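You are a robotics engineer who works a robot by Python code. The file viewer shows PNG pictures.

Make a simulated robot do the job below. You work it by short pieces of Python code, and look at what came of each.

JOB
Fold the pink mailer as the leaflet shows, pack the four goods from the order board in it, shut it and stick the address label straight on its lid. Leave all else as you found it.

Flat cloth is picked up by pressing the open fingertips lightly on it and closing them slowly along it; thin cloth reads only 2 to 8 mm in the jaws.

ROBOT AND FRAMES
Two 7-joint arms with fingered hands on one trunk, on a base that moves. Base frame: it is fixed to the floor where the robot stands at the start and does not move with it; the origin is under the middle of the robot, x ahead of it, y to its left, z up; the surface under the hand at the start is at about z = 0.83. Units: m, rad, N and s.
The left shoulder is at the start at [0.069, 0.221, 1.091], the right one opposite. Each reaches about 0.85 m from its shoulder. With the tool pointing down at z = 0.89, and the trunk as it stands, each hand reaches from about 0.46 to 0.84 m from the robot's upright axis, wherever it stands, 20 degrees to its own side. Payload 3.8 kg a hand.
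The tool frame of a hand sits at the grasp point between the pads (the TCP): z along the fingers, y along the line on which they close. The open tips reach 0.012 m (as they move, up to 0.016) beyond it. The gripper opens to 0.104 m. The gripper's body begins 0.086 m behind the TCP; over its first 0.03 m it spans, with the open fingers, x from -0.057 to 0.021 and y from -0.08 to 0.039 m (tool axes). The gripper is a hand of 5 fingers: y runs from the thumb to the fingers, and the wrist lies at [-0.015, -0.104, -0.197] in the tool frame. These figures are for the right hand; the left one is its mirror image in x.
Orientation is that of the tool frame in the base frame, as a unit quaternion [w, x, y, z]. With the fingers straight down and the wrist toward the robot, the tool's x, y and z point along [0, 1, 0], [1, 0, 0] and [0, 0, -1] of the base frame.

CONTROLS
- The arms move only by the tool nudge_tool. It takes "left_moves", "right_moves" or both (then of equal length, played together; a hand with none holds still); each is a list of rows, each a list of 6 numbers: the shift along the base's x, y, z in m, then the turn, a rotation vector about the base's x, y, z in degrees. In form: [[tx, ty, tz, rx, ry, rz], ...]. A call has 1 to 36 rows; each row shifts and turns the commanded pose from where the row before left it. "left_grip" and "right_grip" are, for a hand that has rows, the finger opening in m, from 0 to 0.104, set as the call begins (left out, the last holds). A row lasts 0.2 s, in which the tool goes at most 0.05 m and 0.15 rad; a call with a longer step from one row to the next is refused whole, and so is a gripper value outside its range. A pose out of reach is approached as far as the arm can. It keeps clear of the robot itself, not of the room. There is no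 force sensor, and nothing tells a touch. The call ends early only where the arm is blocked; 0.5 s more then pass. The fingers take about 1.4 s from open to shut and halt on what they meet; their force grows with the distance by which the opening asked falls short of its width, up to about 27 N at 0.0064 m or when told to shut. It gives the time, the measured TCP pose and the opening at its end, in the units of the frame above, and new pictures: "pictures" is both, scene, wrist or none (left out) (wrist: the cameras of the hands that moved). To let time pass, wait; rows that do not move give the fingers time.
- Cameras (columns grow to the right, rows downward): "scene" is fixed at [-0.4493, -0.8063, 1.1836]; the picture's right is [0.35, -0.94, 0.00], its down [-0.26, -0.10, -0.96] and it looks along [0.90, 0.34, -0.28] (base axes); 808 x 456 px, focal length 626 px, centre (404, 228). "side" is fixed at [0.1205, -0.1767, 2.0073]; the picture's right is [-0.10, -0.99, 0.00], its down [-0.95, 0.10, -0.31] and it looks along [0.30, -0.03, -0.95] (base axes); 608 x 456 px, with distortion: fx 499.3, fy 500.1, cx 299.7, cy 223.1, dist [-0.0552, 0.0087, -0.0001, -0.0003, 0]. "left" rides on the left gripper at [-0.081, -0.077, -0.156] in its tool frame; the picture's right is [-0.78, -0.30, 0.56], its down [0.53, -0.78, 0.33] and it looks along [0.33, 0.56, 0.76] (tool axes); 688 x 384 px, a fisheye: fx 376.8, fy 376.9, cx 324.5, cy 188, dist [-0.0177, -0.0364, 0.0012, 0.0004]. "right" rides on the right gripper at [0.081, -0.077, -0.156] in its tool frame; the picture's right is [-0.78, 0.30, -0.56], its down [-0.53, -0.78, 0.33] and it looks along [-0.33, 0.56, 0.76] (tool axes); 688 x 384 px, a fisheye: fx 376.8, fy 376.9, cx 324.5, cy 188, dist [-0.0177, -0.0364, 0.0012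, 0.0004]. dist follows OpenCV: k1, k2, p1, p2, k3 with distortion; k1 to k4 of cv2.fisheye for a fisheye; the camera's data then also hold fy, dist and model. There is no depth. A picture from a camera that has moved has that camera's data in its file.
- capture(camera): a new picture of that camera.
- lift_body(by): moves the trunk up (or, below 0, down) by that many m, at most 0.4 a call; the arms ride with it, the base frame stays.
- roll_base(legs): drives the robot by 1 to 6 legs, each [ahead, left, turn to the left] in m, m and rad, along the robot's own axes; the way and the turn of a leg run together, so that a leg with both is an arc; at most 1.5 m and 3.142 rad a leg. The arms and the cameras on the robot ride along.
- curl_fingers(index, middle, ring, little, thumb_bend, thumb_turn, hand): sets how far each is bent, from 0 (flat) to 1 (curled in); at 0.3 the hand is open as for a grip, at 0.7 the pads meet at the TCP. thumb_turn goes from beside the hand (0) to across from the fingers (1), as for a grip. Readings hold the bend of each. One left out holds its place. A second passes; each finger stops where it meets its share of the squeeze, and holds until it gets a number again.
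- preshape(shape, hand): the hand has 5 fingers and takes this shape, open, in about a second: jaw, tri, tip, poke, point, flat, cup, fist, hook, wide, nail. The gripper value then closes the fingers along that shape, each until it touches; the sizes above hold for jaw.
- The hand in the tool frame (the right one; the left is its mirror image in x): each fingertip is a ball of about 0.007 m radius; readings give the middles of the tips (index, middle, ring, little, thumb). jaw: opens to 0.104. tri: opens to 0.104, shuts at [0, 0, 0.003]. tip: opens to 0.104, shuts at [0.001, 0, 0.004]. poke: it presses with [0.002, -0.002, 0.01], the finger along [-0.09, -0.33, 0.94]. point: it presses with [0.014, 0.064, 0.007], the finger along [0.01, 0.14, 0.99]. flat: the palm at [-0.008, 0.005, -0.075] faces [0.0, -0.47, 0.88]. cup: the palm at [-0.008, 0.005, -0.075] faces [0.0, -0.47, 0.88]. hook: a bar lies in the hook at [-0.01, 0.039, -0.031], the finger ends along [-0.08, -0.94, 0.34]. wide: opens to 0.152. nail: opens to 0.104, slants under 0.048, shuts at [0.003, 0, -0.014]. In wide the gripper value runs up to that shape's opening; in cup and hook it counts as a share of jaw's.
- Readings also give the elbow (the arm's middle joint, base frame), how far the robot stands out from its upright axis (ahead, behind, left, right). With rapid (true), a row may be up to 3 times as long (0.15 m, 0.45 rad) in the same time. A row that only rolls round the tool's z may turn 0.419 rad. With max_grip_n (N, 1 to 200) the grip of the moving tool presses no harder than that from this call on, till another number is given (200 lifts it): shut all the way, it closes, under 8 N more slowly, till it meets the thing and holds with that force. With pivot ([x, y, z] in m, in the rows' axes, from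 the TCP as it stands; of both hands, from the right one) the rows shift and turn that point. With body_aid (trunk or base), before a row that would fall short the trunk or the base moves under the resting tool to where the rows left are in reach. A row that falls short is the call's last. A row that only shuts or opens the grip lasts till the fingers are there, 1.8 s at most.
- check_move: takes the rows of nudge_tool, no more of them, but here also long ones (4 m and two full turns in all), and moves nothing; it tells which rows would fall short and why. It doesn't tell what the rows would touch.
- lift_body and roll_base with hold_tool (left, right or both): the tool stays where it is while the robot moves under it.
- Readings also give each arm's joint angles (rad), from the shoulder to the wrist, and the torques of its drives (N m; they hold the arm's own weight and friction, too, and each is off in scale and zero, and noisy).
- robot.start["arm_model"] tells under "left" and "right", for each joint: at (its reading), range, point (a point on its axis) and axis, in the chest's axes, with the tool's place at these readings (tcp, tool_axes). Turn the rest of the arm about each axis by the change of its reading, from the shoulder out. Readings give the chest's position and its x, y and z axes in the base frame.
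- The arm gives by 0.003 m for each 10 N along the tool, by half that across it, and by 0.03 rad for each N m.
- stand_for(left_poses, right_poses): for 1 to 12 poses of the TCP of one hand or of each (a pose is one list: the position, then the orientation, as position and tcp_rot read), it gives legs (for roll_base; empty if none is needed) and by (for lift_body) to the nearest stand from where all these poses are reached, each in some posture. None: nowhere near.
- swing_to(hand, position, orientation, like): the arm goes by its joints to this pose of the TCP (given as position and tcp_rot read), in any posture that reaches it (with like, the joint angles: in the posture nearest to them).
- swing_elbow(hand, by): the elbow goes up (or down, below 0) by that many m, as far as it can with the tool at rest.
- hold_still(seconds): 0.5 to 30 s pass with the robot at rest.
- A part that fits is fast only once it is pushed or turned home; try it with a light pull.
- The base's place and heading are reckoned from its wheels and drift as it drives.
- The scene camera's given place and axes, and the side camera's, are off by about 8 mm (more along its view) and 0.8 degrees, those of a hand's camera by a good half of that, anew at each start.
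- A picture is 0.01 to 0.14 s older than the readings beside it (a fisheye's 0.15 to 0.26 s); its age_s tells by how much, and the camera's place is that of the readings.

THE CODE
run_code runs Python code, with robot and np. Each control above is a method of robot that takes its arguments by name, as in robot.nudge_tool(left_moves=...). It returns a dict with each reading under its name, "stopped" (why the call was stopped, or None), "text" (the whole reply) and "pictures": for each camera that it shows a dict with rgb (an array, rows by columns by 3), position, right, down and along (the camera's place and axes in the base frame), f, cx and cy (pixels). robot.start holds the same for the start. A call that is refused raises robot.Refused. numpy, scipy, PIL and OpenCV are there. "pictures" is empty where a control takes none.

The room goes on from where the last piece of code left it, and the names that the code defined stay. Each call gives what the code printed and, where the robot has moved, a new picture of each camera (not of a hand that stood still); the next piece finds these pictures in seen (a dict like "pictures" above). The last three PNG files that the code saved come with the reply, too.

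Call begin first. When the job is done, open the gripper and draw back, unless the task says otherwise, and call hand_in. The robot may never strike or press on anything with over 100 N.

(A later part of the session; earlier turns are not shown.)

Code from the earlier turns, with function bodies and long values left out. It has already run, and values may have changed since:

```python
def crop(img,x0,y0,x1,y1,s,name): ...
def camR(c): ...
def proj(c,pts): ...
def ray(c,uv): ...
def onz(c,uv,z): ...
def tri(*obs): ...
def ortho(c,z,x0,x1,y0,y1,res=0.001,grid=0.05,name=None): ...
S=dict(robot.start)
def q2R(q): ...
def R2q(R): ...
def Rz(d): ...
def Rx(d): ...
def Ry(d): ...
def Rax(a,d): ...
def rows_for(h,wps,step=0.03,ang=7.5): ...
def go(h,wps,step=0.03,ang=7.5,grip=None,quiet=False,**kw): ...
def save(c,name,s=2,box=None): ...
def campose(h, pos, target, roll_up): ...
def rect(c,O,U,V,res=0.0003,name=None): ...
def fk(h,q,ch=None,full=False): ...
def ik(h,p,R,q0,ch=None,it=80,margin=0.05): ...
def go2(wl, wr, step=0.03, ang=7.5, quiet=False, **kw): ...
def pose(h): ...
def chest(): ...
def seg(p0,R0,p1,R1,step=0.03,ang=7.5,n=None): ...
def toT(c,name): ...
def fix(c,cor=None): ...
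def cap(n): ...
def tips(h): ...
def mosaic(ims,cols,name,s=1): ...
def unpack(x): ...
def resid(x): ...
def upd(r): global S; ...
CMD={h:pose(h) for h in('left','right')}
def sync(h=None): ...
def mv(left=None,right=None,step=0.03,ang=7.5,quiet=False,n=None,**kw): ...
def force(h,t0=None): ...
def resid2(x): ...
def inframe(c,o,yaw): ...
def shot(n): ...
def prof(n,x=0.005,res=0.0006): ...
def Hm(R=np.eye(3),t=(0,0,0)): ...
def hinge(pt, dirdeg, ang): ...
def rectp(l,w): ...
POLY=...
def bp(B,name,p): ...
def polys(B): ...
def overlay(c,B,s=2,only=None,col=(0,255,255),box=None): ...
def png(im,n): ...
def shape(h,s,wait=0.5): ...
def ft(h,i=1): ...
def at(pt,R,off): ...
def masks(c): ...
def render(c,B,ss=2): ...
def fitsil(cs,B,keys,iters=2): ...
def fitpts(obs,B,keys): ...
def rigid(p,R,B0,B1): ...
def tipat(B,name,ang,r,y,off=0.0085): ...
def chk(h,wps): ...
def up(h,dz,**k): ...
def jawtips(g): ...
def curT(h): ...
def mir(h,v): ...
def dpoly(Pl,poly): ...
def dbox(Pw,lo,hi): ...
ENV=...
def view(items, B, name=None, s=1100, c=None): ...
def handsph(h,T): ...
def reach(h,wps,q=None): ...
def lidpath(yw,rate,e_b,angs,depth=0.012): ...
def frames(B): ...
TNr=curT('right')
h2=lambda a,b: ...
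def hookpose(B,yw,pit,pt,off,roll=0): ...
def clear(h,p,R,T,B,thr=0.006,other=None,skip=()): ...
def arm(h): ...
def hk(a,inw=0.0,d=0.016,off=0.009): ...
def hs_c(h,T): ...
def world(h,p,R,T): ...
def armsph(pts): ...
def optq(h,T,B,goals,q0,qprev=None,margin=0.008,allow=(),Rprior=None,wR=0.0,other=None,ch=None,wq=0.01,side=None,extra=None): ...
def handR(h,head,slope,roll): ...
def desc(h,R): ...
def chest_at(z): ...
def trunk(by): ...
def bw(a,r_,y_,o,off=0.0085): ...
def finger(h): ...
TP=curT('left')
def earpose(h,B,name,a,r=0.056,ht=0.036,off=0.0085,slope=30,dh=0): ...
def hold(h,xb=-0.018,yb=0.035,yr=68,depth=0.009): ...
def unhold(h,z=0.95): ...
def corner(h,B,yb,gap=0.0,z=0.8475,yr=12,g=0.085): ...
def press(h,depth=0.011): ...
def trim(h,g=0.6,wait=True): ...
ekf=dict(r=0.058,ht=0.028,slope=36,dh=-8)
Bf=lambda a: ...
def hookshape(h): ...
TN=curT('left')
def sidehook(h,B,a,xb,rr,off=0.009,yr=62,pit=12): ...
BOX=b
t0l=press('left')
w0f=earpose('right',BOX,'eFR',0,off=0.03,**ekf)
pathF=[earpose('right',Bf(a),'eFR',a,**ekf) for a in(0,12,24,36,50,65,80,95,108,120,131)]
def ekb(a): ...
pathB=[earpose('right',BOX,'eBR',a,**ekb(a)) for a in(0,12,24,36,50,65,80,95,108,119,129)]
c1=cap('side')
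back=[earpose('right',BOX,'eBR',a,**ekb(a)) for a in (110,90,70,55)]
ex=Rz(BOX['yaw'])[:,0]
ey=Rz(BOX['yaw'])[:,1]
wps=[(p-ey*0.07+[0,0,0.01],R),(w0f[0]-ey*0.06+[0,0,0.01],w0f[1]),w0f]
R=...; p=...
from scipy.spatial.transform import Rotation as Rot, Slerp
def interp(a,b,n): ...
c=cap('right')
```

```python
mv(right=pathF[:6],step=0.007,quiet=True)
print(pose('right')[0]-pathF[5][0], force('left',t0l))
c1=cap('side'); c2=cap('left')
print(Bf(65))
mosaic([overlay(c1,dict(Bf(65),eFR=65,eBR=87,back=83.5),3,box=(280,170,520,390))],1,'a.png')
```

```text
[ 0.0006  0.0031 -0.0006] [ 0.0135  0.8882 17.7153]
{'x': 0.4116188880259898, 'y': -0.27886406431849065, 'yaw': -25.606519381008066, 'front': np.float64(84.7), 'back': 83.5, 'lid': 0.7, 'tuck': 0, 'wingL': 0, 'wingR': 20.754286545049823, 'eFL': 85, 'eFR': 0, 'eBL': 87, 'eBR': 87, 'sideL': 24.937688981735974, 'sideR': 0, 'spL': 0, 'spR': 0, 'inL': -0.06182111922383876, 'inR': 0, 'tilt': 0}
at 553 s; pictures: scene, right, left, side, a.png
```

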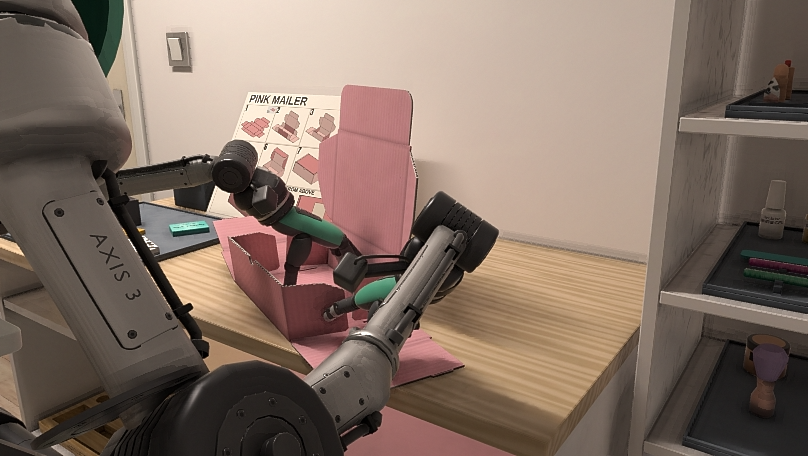

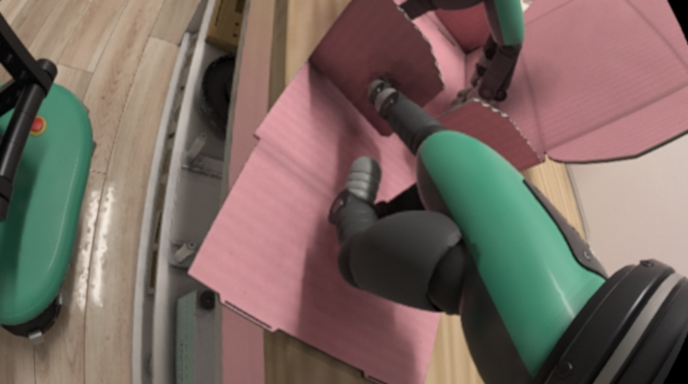

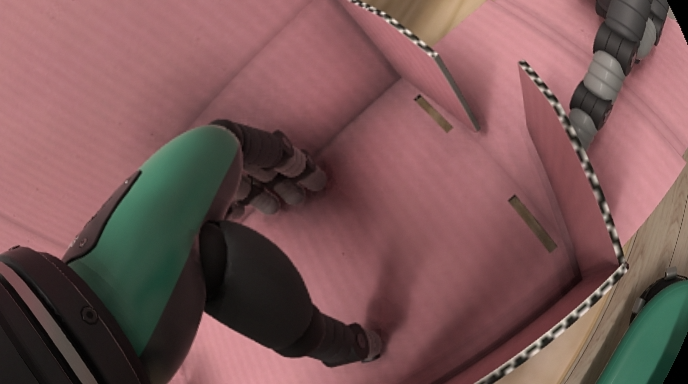

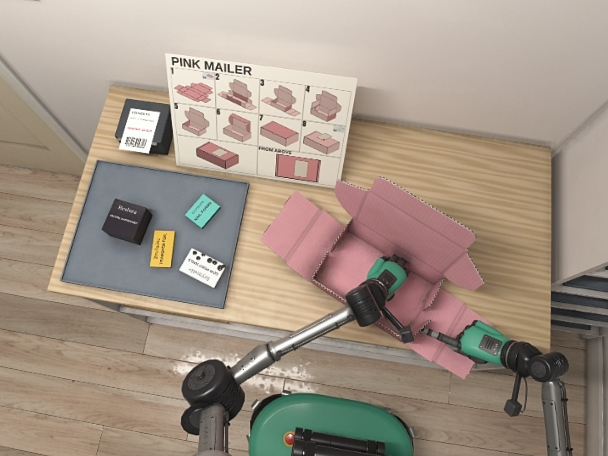

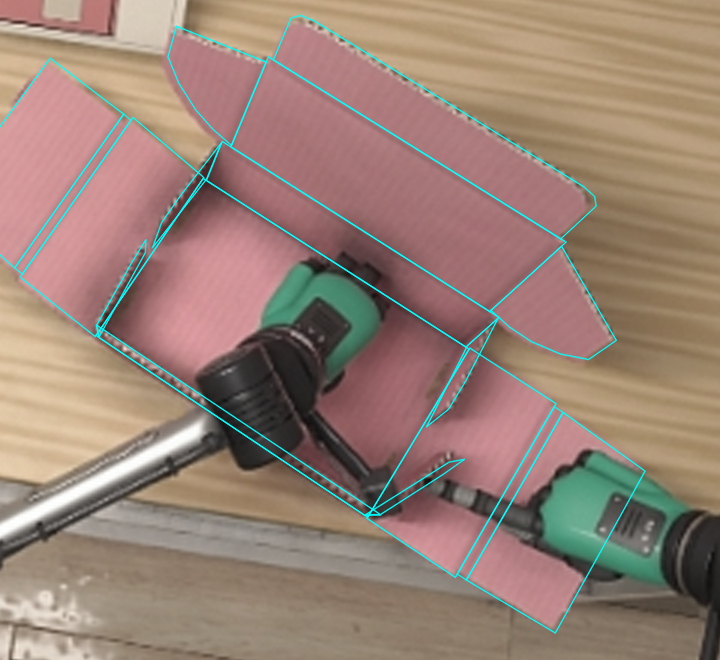

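```python
mv(right=pathF[6:],step=0.007,quiet=True)
print(pose('right')[0]-pathF[-1][0], force('left',t0l))
c1=cap('left')
back=[earpose('right',Bf(a),'eFR',a,**ekf) for a in (110,90,70,55)]
mv(right=back,step=0.012,quiet=True)
c2=cap('left'); c=cap('side')
B1=dict(BOX,front=88,eFR=87)
mosaic([overlay(c1,dict(B1,eFR=131),1),overlay(c2,B1,1)],2,'a.png')
save(overlay(c,B1,3,box=(240,160,520,390)),'b.png',s=1)
```

```text
[-0.0001  0.0024 -0.0004] [-1.6894  2.5327 18.5102]
at 559 s; pictures: scene, right, left, side, a.png, b.png
```

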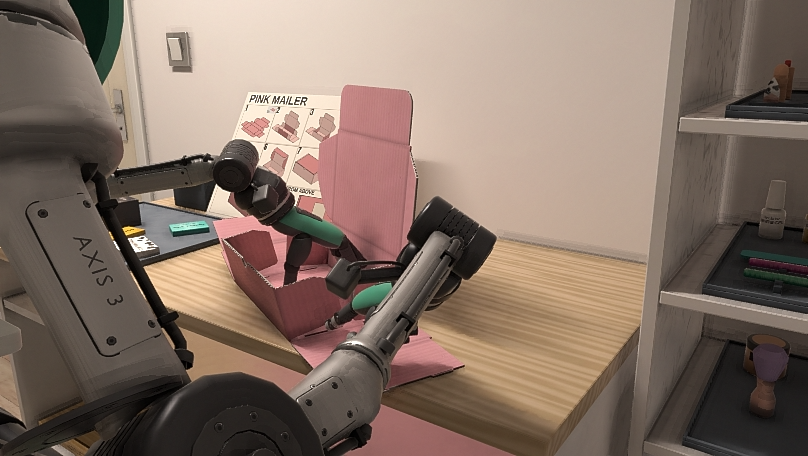

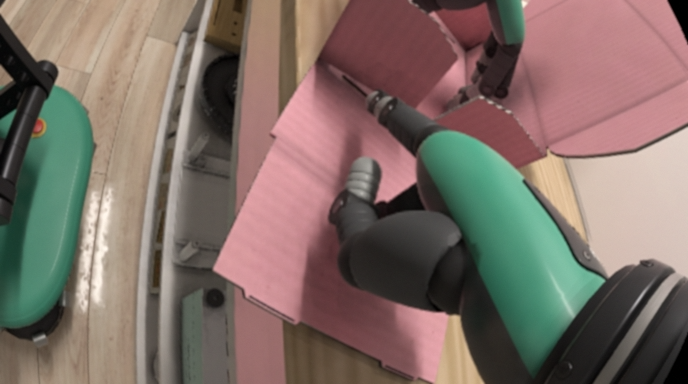

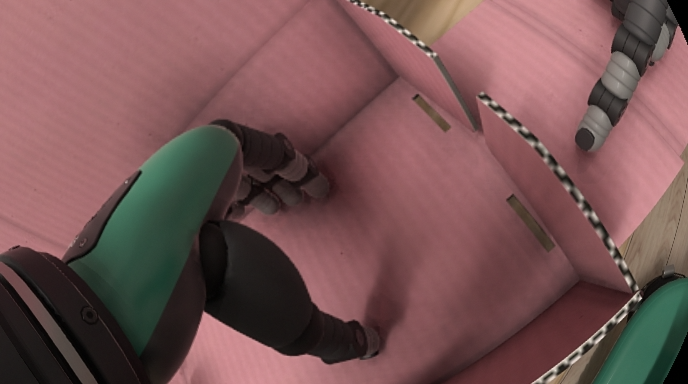

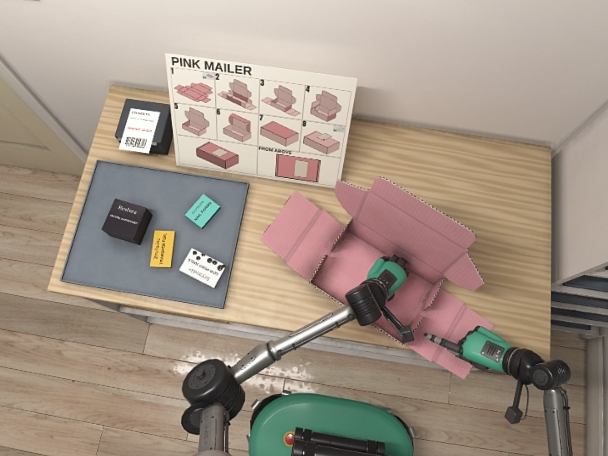

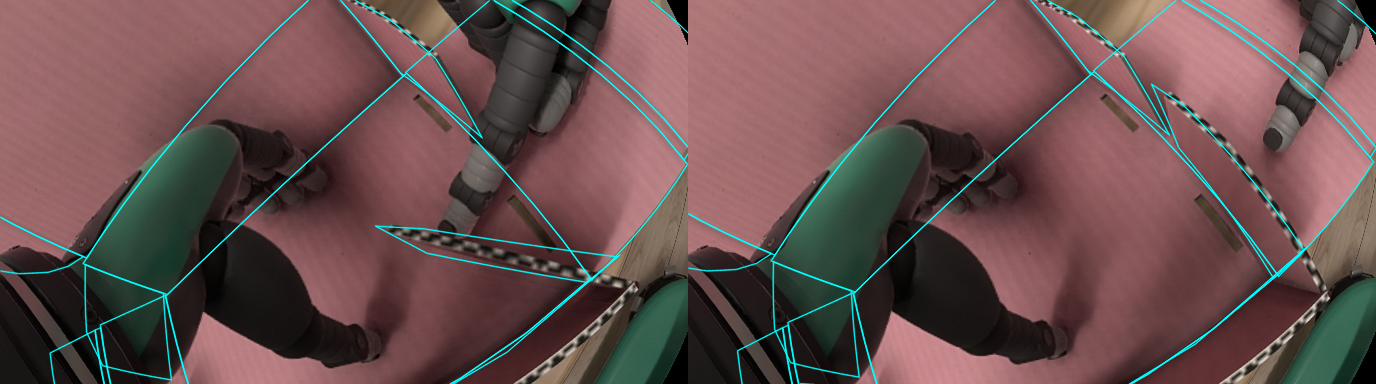

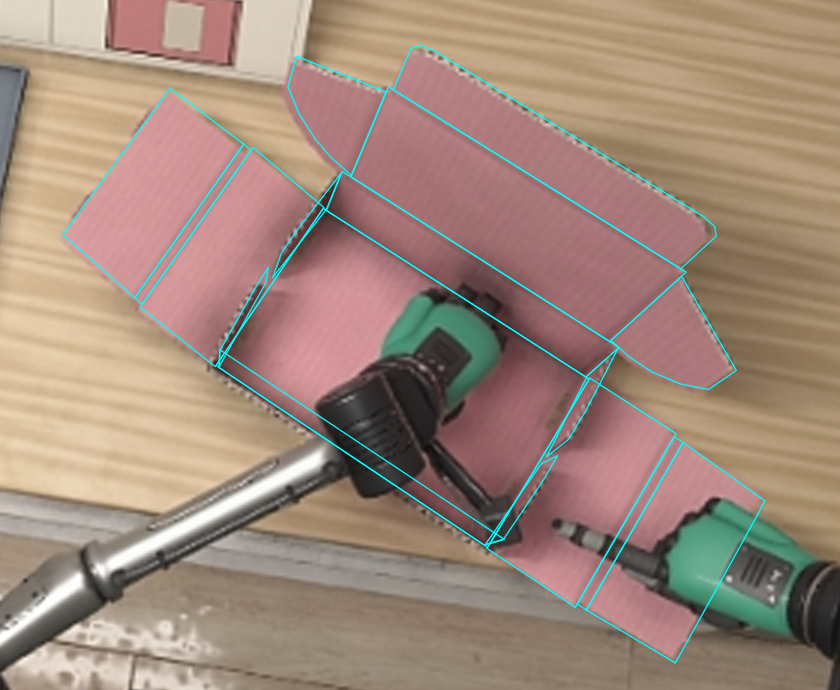

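```python
BOX.update(front=79,eFR=86,eBR=87,back=83.5)
for k,v in POLY.items(): print(k,np.round(np.array(v),3).tolist())
for n in ('eFR','eBR'):
    print(n,[np.round(Rz(-BOX['yaw'])@(bp(BOX,n,(r,y,0))-[BOX['x'],BOX['y'],0.83]),3).tolist() for r,y in POLY[n]])
for g in (0,0.03,0.06,0.104): print(g,np.round(jawtips(g),3).tolist())
print(TNr,TN)
print(sidehook('right',BOX,0,-0.063,0.154,off=0.0145,yr=48,pit=20))
print(ENV)
```

```text
floor [[-0.079, -0.126], [0.079, -0.126], [0.079, 0.126], [-0.079, 0.126]]
front [[0.0, -0.123], [0.08, -0.123], [0.08, 0.123], [0.0, 0.123]]
back [[0.0, -0.123], [0.079, -0.123], [0.079, 0.123], [0.0, 0.123]]
lid [[0.0, -0.115], [0.155, -0.115], [0.155, 0.115], [0.0, 0.115]]
tuck [[0.0, -0.111], [0.06, -0.111], [0.069, -0.106], [0.072, -0.097], [0.072, 0.097], [0.069, 0.106], [0.06, 0.111], [0.0, 0.111]]
wingL [[0.0, -0.003], [0.018, -0.01], [0.036, -0.022], [0.055, -0.046], [0.069, -0.074], [0.069, -0.122], [0.0, -0.147]]
eBL [[0.0, -0.004], [0.077, -0.005], [0.077, -0.061], [0.055, -0.073], [0.0, -0.077]]
eFL [[0.0, 0.004], [0.077, 0.005], [0.077, 0.061], [0.055, 0.073], [0.0, 0.077]]
sideL [[0.0, -0.08], [0.079, -0.08], [0.079, 0.08], [0.0, 0.08]]
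spL [[0.0, -0.077], [0.008, -0.077], [0.008, 0.077], [0.0, 0.077]]
inL [[0.0, -0.077], [0.076, -0.073], [0.076, 0.073], [0.0, 0.077]]
wingR [[0.0, 0.003], [0.018, 0.01], [0.036, 0.022], [0.055, 0.046], [0.069, 0.074], [0.069, 0.122], [0.0, 0.147]]
eBR [[0.0, 0.004], [0.077, 0.005], [0.077, 0.061], [0.055, 0.073], [0.0, 0.077]]
eFR [[0.0, -0.004], [0.077, -0.005], [0.077, -0.061], [0.055, -0.073], [0.0, -0.077]]
sideR [[0.0, -0.08], [0.079, -0.08], [0.079, 0.08], [0.0, 0.08]]
spR [[0.0, -0.077], [0.008, -0.077], [0.008, 0.077], [0.0, 0.077]]
inR [[0.0, -0.077], [0.076, -0.073], [0.076, 0.073], [0.0, 0.077]]
eFR [[-0.08, -0.123, 0.005], [-0.005, -0.128, 0.021], [-0.015, -0.128, 0.076], [-0.039, -0.127, 0.084], [-0.094, -0.123, 0.077]]
eBR [[0.079, -0.123, 0.005], [0.003, -0.127, 0.015], [0.01, -0.127, 0.071], [0.033, -0.126, 0.08], [0.088, -0.123, 0.078]]
0 [[0.006, 0.008, 0.004], [-0.011, 0.008, 0.004], [-0.028, 0.008, 0.0], [-0.043, 0.008, -0.013], [0.0, -0.008, 0.002]]
0.03 [[0.006, 0.022, 0.004], [-0.011, 0.022, 0.004], [-0.028, 0.022, 0.0], [-0.043, 0.022, -0.014], [0.0, -0.022, 0.002]]
0.06 [[0.006, 0.038, 0.004], [-0.011, 0.038, 0.004], [-0.028, 0.038, 0.0], [-0.043, 0.038, -0.016], [0.0, -0.038, 0.002]]
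0.104 [[0.006, 0.06, 0.004], [-0.011, 0.06, 0.004], [-0.028, 0.06, 0.0], [-0.043, 0.06, -0.018], [0.0, -0.06, 0.002]]
[[ 0.005  -0.0091 -0.0447]
 [-0.0087 -0.0041 -0.0474]
 [-0.0259 -0.0067 -0.0547]
 [-0.0371 -0.0086 -0.0619]
 [ 0.0017 -0.0295 -0.0143]] [[ 0.0051 -0.0091 -0.0446]
 [-0.0091 -0.0034 -0.047 ]
 [-0.0247 -0.0067 -0.0548]
 [-0.0365 -0.0083 -0.0614]
 [ 0.0015 -0.0307 -0.0148]]
(array([ 0.2657, -0.4926,  0.8136]), array([[-0.381 ,  0.8688,  0.3162],
       [ 0.9246,  0.358 ,  0.1303],
       [ 0.    ,  0.342 , -0.9397]]))
{'table': ([0.272, -0.705, 0.795], [0.845, 0.495, 0.83]), 'shelf': ([0.44, -1.3, 0], [0.9, -0.707, 2]), 'wall': ([0.845, -1, 0], [1, 1, 2]), 'board': ([0.3, 0.062, 0.8], [0.62, 0.47, 0.842]), 'goods': ([0.33, 0.08, 0.8], [0.57, 0.28, 0.865]), 'goodsB': ([0.42, 0.28, 0.8], [0.52, 0.39, 0.91]), 'disp': ([0.64, 0.28, 0.8], [0.81, 0.42, 0.92])}
at 559 s; pictures: none, as the robot has not moved
```

```python
def toB(p,B=None):
    B=B or BOX
    return Rz(-B['yaw'])@(np.array(p)-[B['x'],B['y'],0.83])
def frB(p,B=None):
    B=B or BOX
    return Rz(B['yaw'])@np.array(p,float)+[B['x'],B['y'],0.83]
print(toB(tipat(BOX,'front',90,0.06,-0.095)), toB(tipat(BOX,'front',90,0.06,0.095)))
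Rt=pathF[0][1]
print(np.round(Rt,2)); 
for hd in (40,50,64):
    print(hd,np.round(handR('right',hd,30,0),2).tolist())
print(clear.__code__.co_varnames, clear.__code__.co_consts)
print(tips('right'), pose('right')[0])
```

```text
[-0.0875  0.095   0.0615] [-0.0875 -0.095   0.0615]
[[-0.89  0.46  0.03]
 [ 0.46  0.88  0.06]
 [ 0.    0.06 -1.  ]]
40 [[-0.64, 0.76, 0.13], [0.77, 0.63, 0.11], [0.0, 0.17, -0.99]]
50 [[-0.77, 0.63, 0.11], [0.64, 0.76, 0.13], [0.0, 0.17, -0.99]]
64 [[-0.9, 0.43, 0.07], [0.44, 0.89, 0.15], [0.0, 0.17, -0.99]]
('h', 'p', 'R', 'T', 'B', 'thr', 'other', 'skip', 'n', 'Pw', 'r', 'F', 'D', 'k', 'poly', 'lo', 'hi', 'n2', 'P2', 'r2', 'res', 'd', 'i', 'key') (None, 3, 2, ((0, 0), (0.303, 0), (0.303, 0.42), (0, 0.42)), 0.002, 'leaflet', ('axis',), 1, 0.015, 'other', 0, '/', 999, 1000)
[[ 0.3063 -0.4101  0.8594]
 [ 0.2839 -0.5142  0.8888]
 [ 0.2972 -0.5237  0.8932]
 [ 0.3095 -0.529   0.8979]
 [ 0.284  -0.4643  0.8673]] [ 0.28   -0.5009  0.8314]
at 559 s; pictures: none, as the robot has not moved
```

```python
oth=('left',)+tuple(pose('left'))+(jawtips(0.085),)
def fpose(a,hd=45,sl=30,r=0.058,y=0.092):
    R=handR('right',hd,sl,0)
    return at(tipat(BOX,'front',a,r,y),R,TP[0])
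print(fpose(70))
p,R=CMD['right']
w1=(p-ey*0.05+[0,0,0.015],R)
q0=fpose(62); q0=(q0[0],q0[1]) if isinstance(q0,tuple) else None
print(q0)
```

```text
(array([ 0.2185, -0.3895,  0.8414]), array([[-0.7071,  0.6971,  0.1185],
       [ 0.7071,  0.6971,  0.1185],
       [ 0.    ,  0.1675, -0.9859]]))
(array([ 0.2123, -0.3865,  0.837 ]), array([[-0.7071,  0.6971,  0.1185],
       [ 0.7071,  0.6971,  0.1185],
       [ 0.    ,  0.1675, -0.9859]]))
at 559 s; pictures: none, as the robot has not moved
```

```python
def oth(h,T):
    p,R=pose(h); return (h,p,R,T)
import dis
try:
    print(clear('right',*fpose(70),TP,BOX,other=oth('left',jawtips(0.085))))
except Exception as e: print('err',repr(e))
w2=(q0[0]-ey*0.09-ex*0.01,q0[1])
path=[w1]+interp(w1,w2,4)+interp(w2,q0,4)
for p,R in path: print(np.round(p,3),clear('right',p,R,TP,BOX,other=oth('left',jawtips(0.085))))
for a in (70,80,92): print(a,clear('right',*fpose(a),TP,dict(BOX,front=max(a,79)),other=oth('left',jawtips(0.085))))
print(chk('right',[w1,w2,q0,fpose(92)]))
```

```text
{}
[ 0.257 -0.548  0.847] {}
[ 0.234 -0.526  0.844] {}
[ 0.211 -0.505  0.842] {}
[ 0.188 -0.484  0.839] {}
[ 0.164 -0.463  0.837] {}
[ 0.176 -0.444  0.837] {}
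[ 0.188 -0.425  0.837] {}
[ 0.2   -0.406  0.837] {}
[ 0.212 -0.387  0.837] {}
70 {}
80 {'index/front': 0, 'index_tip/front': 0, 'index/eFR': 6}
92 {'index/front': 3, 'index_tip/front': 0}
['every row is in reach']
True
at 559 s; pictures: scene, side
```

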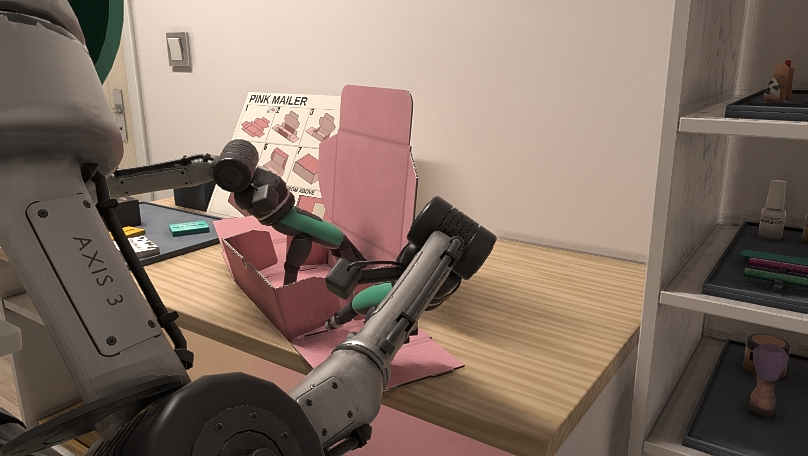

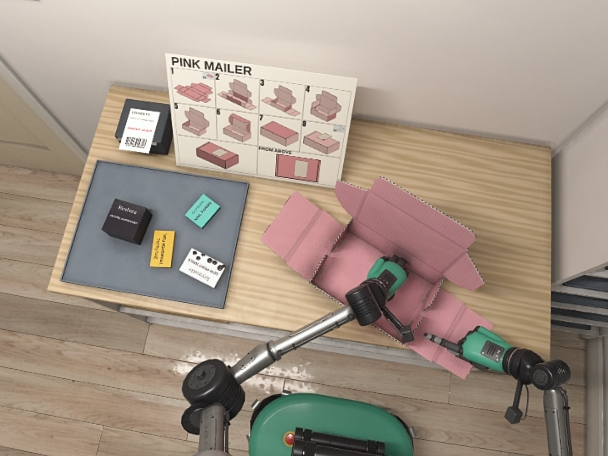

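```python
mv(right=[w1,w2],step=0.03,quiet=True)
mv(right=[q0],step=0.02,quiet=True)
trim('right')
mv(right=[fpose(a) for a in (72,82,91)],step=0.006,quiet=True)
print(toB(tips('right')[0]), toB(tipat(BOX,'front',91,0.058,0.092)))
c1=cap('left')
mv(right=[fpose(62)],step=0.012,quiet=True)
c2=cap('left')
B1=dict(BOX,front=89)
mosaic([overlay(c1,B1,1),overlay(c2,B1,1)],2,'a.png')
c=cap('side');save(overlay(c,B1,3,box=(240,160,520,390)),'b.png',s=1)
```

```text
[-0.0886 -0.0945  0.0585] [-0.0865 -0.092   0.0596]
at 567 s; pictures: scene, right, side, a.png, b.png
```

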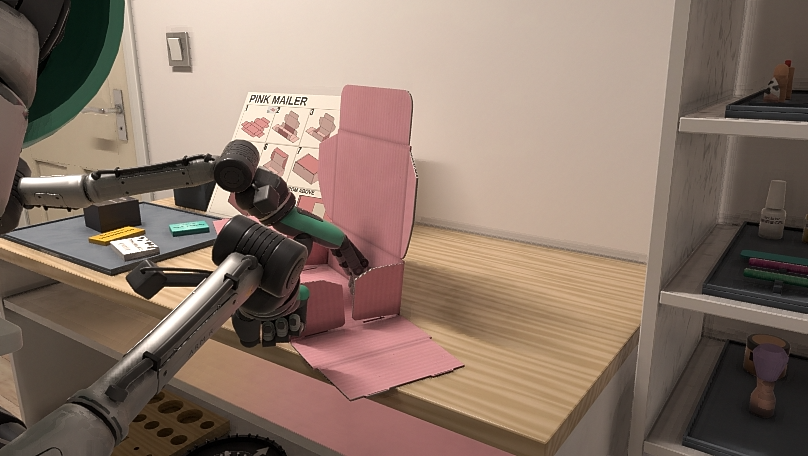

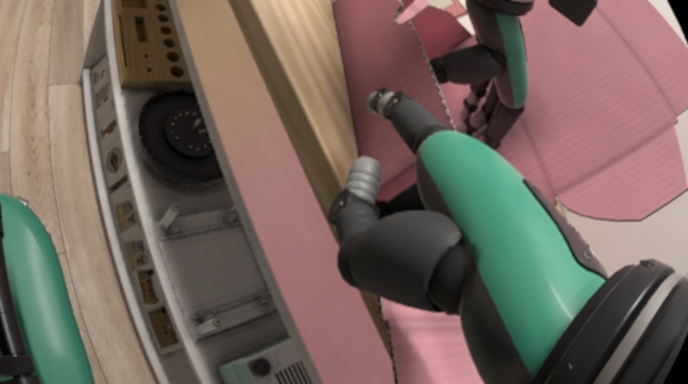

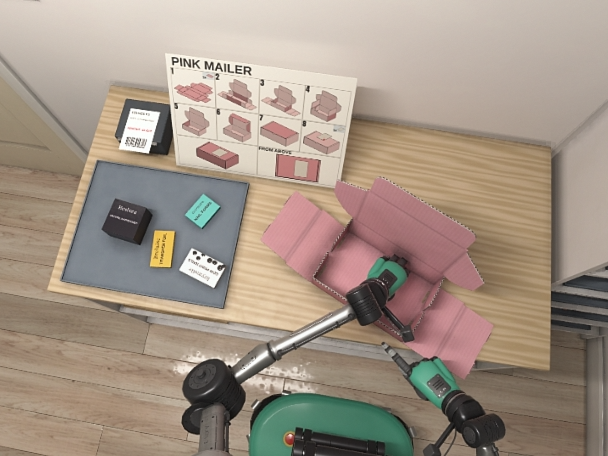

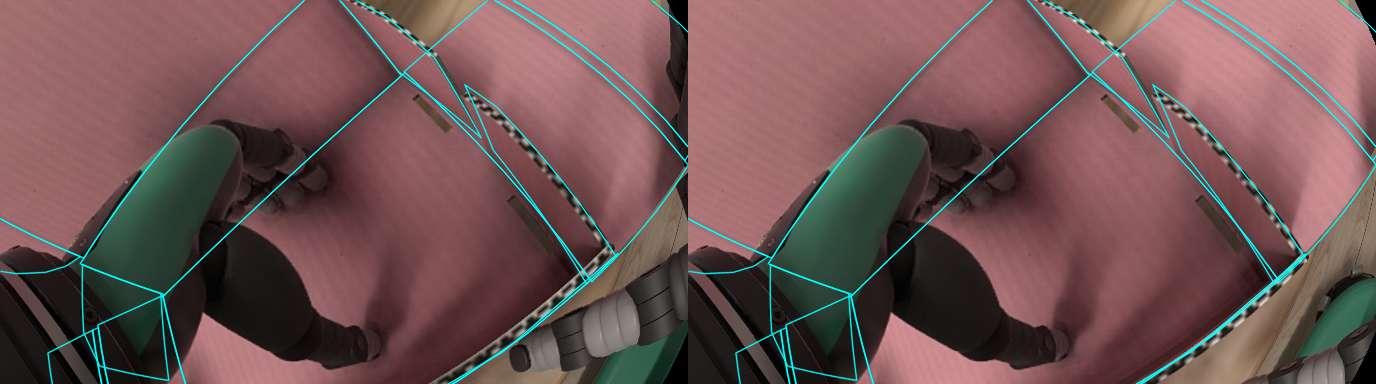

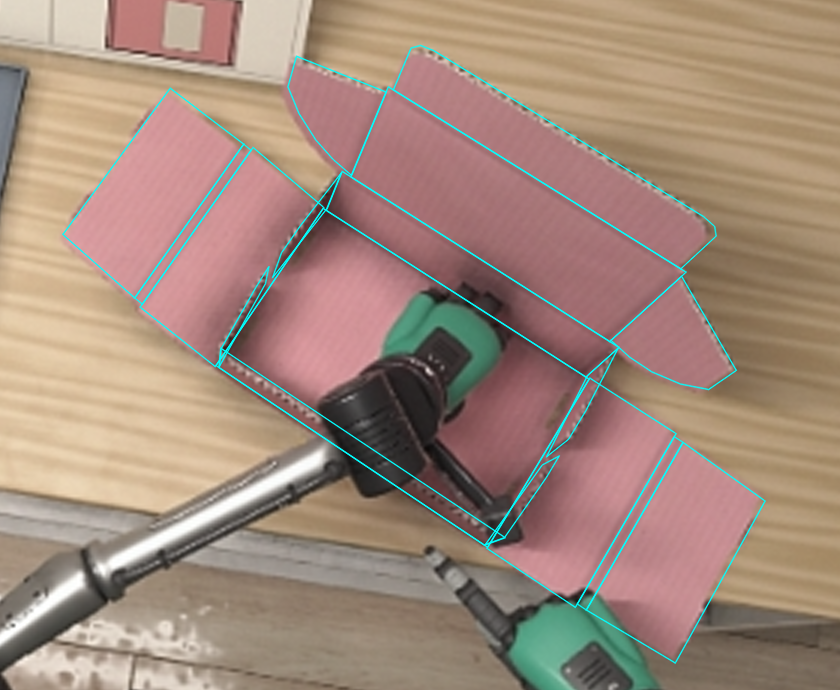

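```python
BOX.update(front=88)
mv(right=[w2],step=0.03,quiet=True)
w3=(w2[0]+[-0.02,-0.06,0.03],w2[1])
mv(right=[w3],step=0.03,quiet=True)
hookshape('right')
Th=np.array([ft('right',i) for i in range(5)]); print(np.round(Th,4))
kw=dict(yr=48,pit=20)
preH=[sidehook('right',BOX,0,-0.105,0.195,off=-0.04,**kw),sidehook('right',BOX,0,-0.088,0.183,off=-0.02,**kw),sidehook('right',BOX,0,-0.088,0.183,off=0.0145,**kw),sidehook('right',BOX,0,-0.063,0.154,off=0.0145,**kw)]
OL=oth('left',jawtips(0.085))
for p,R in preH: print(np.round(p,3),np.round(p+R@Th[4],3),clear('right',p,R,Th,BOX,other=OL))
for a in (10,20,30,40,50,60):
    p,R=sidehook('right',BOX,a,-0.063,0.150,**kw); print(a,np.round(p,3),np.round(p+R@Th[4],3),clear('right',p,R,Th,dict(BOX,sideR=a),other=OL))
print(np.round(bp(BOX,'inR',(0.076,0.073,0)),3),np.round(bp(BOX,'inR',(0.076,-0.073,0)),3))
```

```text
[[ 0.0049 -0.0094 -0.0449]
 [ 0.001  -0.03   -0.0148]]
[[ 0.0049 -0.0094 -0.0449]
 [-0.0088 -0.004  -0.0473]
 [-0.0247 -0.0074 -0.0555]
 [-0.0365 -0.0084 -0.062 ]
 [ 0.001  -0.03   -0.0148]]
[ 0.21  -0.511  0.868] [ 0.179 -0.523  0.872] {}
[ 0.231 -0.508  0.848] [ 0.2   -0.52   0.852] {}
[ 0.231 -0.508  0.814] [ 0.2   -0.52   0.817] {}
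[ 0.266 -0.493  0.814] [ 0.235 -0.504  0.817] {'thumb/inR': -1, 'thumb_tip/inR': 3}
10 [ 0.268 -0.488  0.845] [ 0.237 -0.5    0.849] {'thumb/inR': -5, 'thumb_tip/inR': -2}
20 [ 0.27  -0.484  0.871] [ 0.239 -0.495  0.875] {'thumb/inR': -2, 'thumb_tip/inR': 0}
30 [ 0.274 -0.475  0.895] [ 0.243 -0.487  0.899] {'thumb/inR': 1, 'thumb_tip/inR': 0}
40 [ 0.28  -0.463  0.918] [ 0.249 -0.474  0.921] {'thumb/inR': 3, 'thumb_tip/inR': 0}
50 [ 0.288 -0.447  0.937] [ 0.256 -0.459  0.941] {'thumb/inR': 5, 'thumb_tip/inR': 0}
60 [ 0.296 -0.428  0.953] [ 0.265 -0.44   0.957] {'thumb_tip/inR': 0}
[ 0.353 -0.571  0.831] [ 0.221 -0.508  0.831]
at 575 s; pictures: scene, right, side
```

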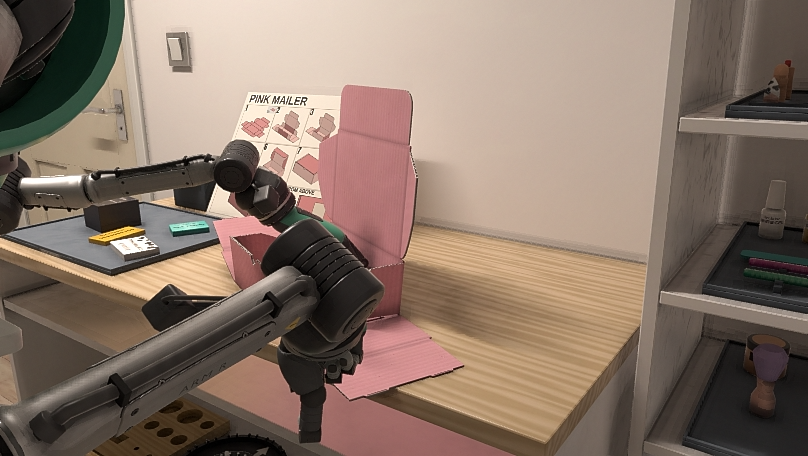

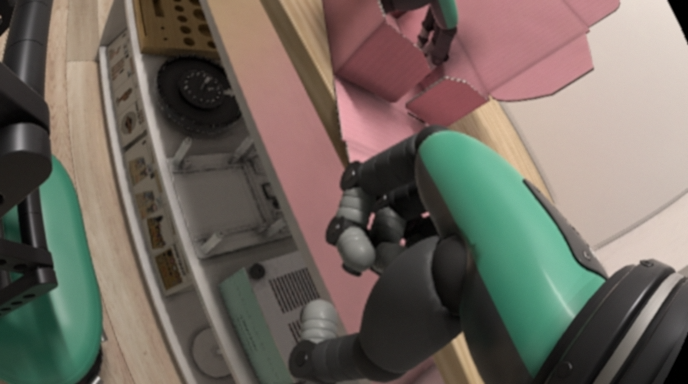

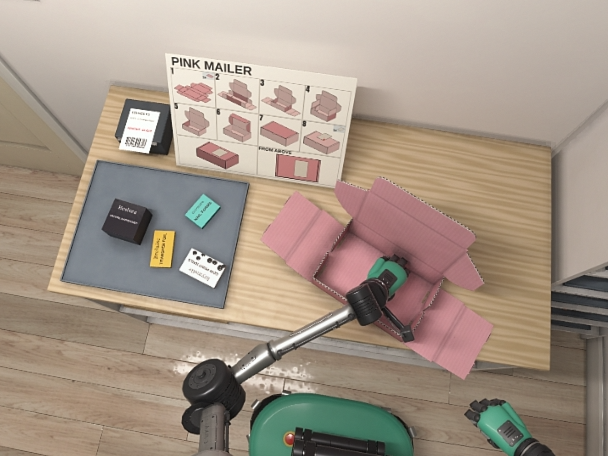

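```python
pathH=[sidehook('right',BOX,a,-0.062,rr,**kw) for a,rr in ((0,0.154),(10,0.153),(20,0.151),(30,0.149),(40,0.147),(50,0.146),(60,0.146))]
a0=(preH[0][0]+[-0.02,0,0.02],preH[0][1])
print(pose('right')[0],[clear('right',p,R,Th,BOX,other=OL) for p,R in interp(CMD['right'],a0,5)])
if chk('right',[a0]+preH+pathH):
    mv(right=[a0,preH[0],preH[1]],step=0.025,quiet=True)
    trim('right')
    mv(right=preH[2:],step=0.012,quiet=True)
    print(tips('right')[4])
    c=cap('right'); save(overlay(c,BOX,2),'a.png',s=1)
```

```text
[ 0.1432 -0.5229  0.866 ] [{}, {}, {}, {}, {}]
['right hand would fall short: row 1 (row 1: joint 4 at its end (1 is at the shoulder); short by 0.028 m and 0.227 rad; another posture of the arm reaches the last pose; with body_aid the robot looks for a place from which the rows are in reach)']
at 575 s; pictures: scene, side
```

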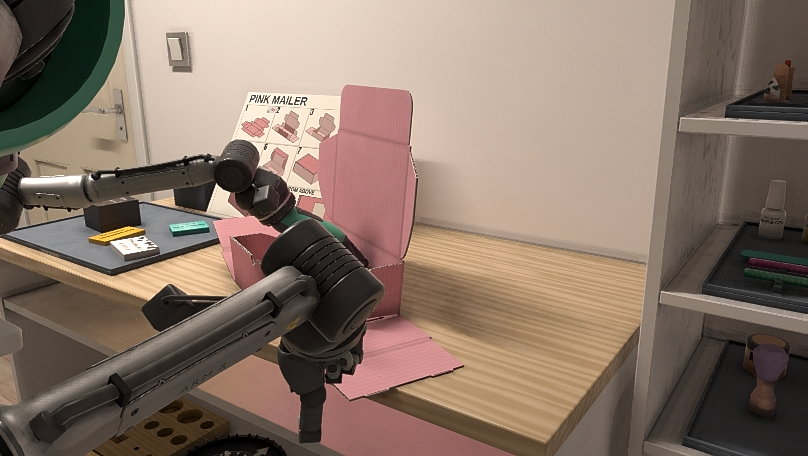

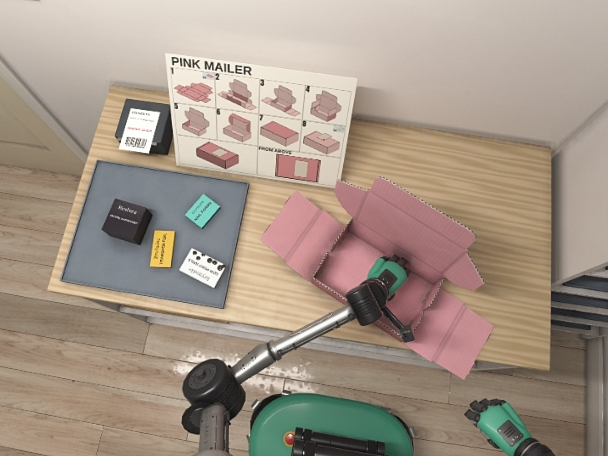

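```python
print(chest() if callable(chest) else chest)
def wrist(h,p,R): return p+R@np.array([-0.015 if h=='right' else 0.015,-0.104,-0.197])
def shoulder(h):
    cp=S['chest'] if 'chest' in S else None
    return cp
print(S.keys())
for yr in (60,75,90):
  for pit in (12,20):
    kw=dict(yr=yr,pit=pit)
    out=[]
    for a,rr,off in ((0,0.154,0.0145),(10,0.153,0.009),(30,0.149,0.009),(60,0.146,0.009)):
        p,R=sidehook('right',BOX,a,-0.06,rr,off=off,**kw)
        out.append((round(np.linalg.norm(wrist('right',p,R)-[-0.065,-0.495,1.228]),3),clear('right',p,R,Th,dict(BOX,sideR=a),other=OL)))
    print(yr,pit,out)
```

```text
(array([-0.1121, -0.2749,  1.2266]), array([[ 0.9976,  0.0154,  0.0666],
       [-0.0153,  0.9999, -0.001 ],
       [-0.0667,  0.    ,  0.9978]]))
dict_keys(['stopped', 'text', 'time', 'left_position', 'left_tcp_rot', 'left_finger_gap', 'left_shape', 'left_bend', 'left_fingertips', 'left_joint angles', 'left_joint torques', 'left_elbow', 'right_position', 'right_tcp_rot', 'right_finger_gap', 'right_shape', 'right_bend', 'right_fingertips', 'right_joint angles', 'right_joint torques', 'right_elbow', 'trunk travel left (down, up)', 'robot x, y, heading', 'stands out', 'chest position', 'chest axes', 'pictures', 'arm_model', "left joints allow a turn about the tool's z of", 'taken', "right joints allow a turn about the tool's z of", 'right hand out of reach, approached as far as the arm can', 'left hand out of reach, approached as far as the arm can'])
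60 12 [(np.float64(0.343), {'index/inR': 3, 'index_tip/inR': 6, 'middle/inR': 2, 'thumb/inR': -2, 'thumb_tip/inR': 1, 'middle/table': 5}), (np.float64(0.32), {'thumb/inR': -3, 'thumb_tip/inR': -3}), (np.float64(0.291), {'thumb/inR': -1, 'thumb_tip/inR': 0}), (np.float64(0.276), {'thumb_tip/inR': 0})]
60 20 [(np.float64(0.348), {'thumb/inR': 0, 'thumb_tip/inR': 3}), (np.float64(0.324), {'thumb/inR': -1, 'thumb_tip/inR': -1}), (np.float64(0.291), {'thumb/inR': 2, 'thumb_tip/inR': 0}), (np.float64(0.269), {'thumb_tip/inR': 0})]
75 12 [(np.float64(0.362), {'index/inR': 3, 'index_tip/inR': 6, 'middle/inR': 2, 'thumb/inR': -1, 'thumb_tip/inR': 1, 'middle/table': 5}), (np.float64(0.341), {'thumb/inR': -1, 'thumb_tip/inR': -3}), (np.float64(0.314), {'thumb/inR': 1, 'thumb_tip/inR': 0}), (np.float64(0.299), {'thumb_tip/inR': 0})]
75 20 [(np.float64(0.37), {'thumb/inR': 2, 'thumb_tip/inR': 3}), (np.float64(0.348), {'thumb/inR': 0, 'thumb_tip/inR': -1}), (np.float64(0.317), {'thumb/inR': 3, 'thumb_tip/inR': 0}), (np.float64(0.295), {'thumb_tip/inR': 0})]
90 12 [(np.float64(0.384), {'index/inR': 3, 'index_tip/inR': 6, 'middle/inR': 2, 'thumb/inR': 0, 'thumb_tip/inR': 1}), (np.float64(0.364), {'thumb/inR': -1, 'thumb_tip/inR': -3}), (np.float64(0.339), {'thumb/inR': 1, 'thumb_tip/inR': 0}), (np.float64(0.325), {'thumb_tip/inR': 0, 'index/other': 0, 'middle/other': 6})]
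90 20 [(np.float64(0.395), {'thumb/inR': 2, 'thumb_tip/inR': 3}), (np.float64(0.374), {'thumb/inR': 1, 'thumb_tip/inR': -1}), (np.float64(0.346), {'thumb/inR': 3, 'thumb_tip/inR': 0}), (np.float64(0.326), {'thumb_tip/inR': 0})]
at 575 s; pictures: none, as the robot has not moved
```

```python
kw=dict(yr=82,pit=20)
preH=[sidehook('right',BOX,0,-0.075,0.21,off=-0.04,**kw),sidehook('right',BOX,0,-0.068,0.19,off=-0.02,**kw),sidehook('right',BOX,0,-0.068,0.188,off=0.0145,**kw),sidehook('right',BOX,0,-0.058,0.153,off=0.0145,**kw)]
pathH=[sidehook('right',BOX,a,-0.058,rr,**kw) for a,rr in ((0,0.153),(10,0.152),(20,0.150),(30,0.148),(40,0.147),(50,0.146),(57,0.146))]
for p,R in preH: print(np.round(p+R@Th[4],3),clear('right',p,R,Th,BOX,other=OL))
for (p,R),a in zip(pathH,(0,10,20,30,40,50,57)): print(a,clear('right',p,R,Th,dict(BOX,sideR=a),other=OL))
print([clear('right',p,R,Th,BOX,other=OL) for p,R in interp(CMD['right'],preH[0],5)])
if chk('right',preH+pathH):
    mv(right=preH[:2],step=0.025,quiet=True)
    trim('right')
    mv(right=preH[2:],step=0.012,quiet=True)
    print(tips('right')[4])
    c=cap('right'); save(overlay(c,BOX,2),'a.png',s=1)
```

```text
[ 0.2   -0.549  0.872] {}
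[ 0.215 -0.534  0.852] {}
[ 0.215 -0.532  0.817] {}
[ 0.24  -0.505  0.817] {'thumb/inR': 1, 'thumb_tip/inR': 3}
0 {'thumb/inR': -1, 'thumb_tip/inR': -3}
10 {'thumb/inR': 0, 'thumb_tip/inR': -1}
20 {'thumb/inR': 1, 'thumb_tip/inR': 0}
30 {'thumb/inR': 3, 'thumb_tip/inR': 0}
40 {'thumb/inR': 6, 'thumb_tip/inR': 0}
50 {'thumb_tip/inR': 0}
57 {'thumb_tip/inR': 0}
[{}, {}, {}, {}, {}]
['every row is in reach']
[ 0.2409 -0.5049  0.816 ]
at 579 s; pictures: scene, right, side, a.png
```

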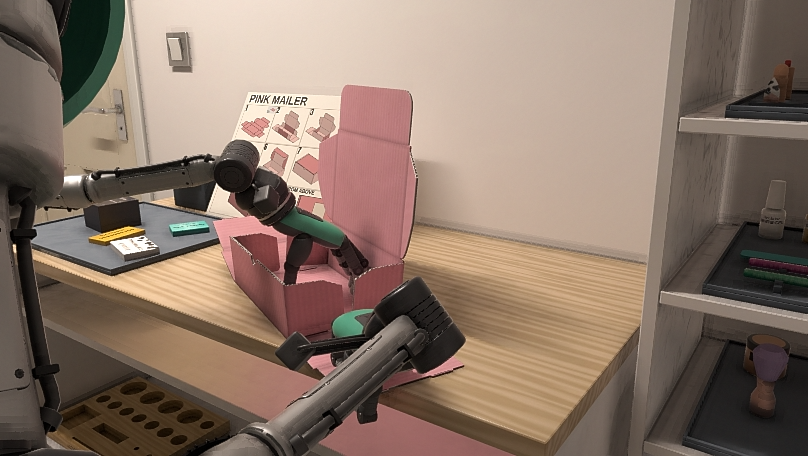

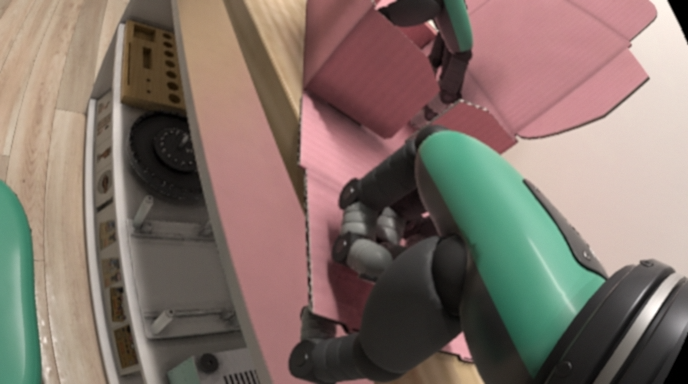

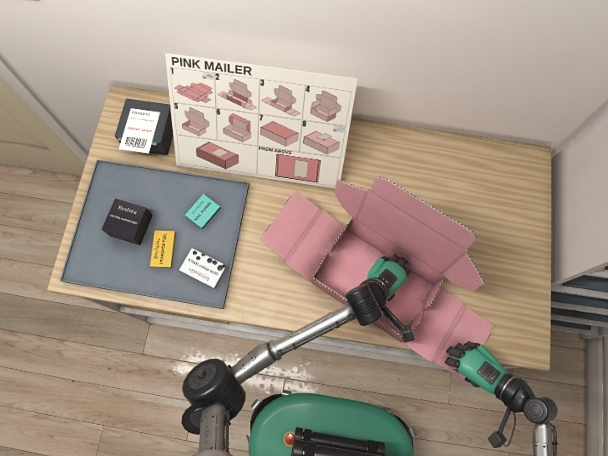

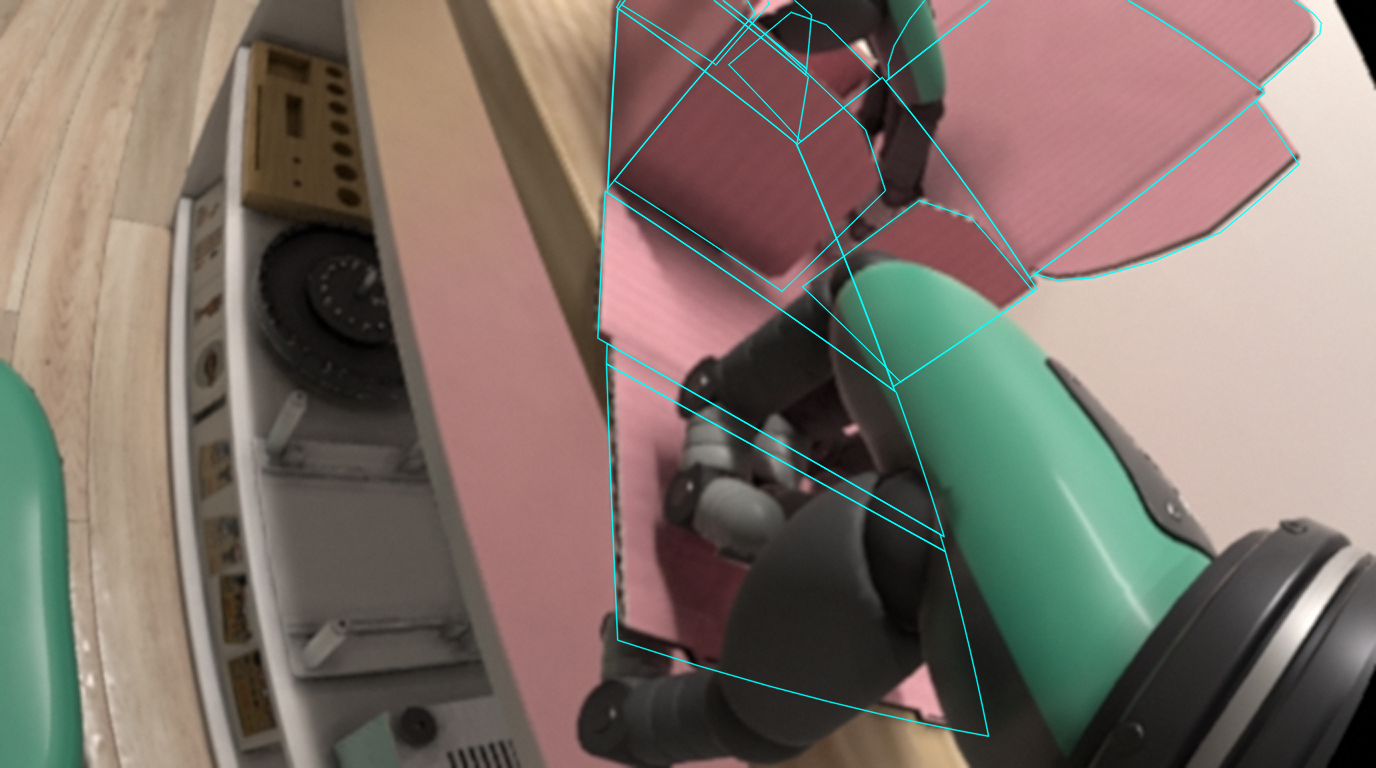

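```python
mv(right=pathH,step=0.008,quiet=True)
print(pose('right')[0]-pathH[-1][0], force('left',t0l))
c=cap('scene'); c2=cap('left')
save(overlay(c,dict(BOX,sideR=50,spR=7,inR=7),3,box=(200,180,520,420)),'a.png',s=1)
save(overlay(c2,dict(BOX,sideR=50,spR=7,inR=7),1),'b.png',s=1)
```

```text
[ 0.0004 -0.0004 -0.0006] [ 1.5421 -0.386  15.407 ]
at 584 s; pictures: scene, right, side, a.png, b.png
```

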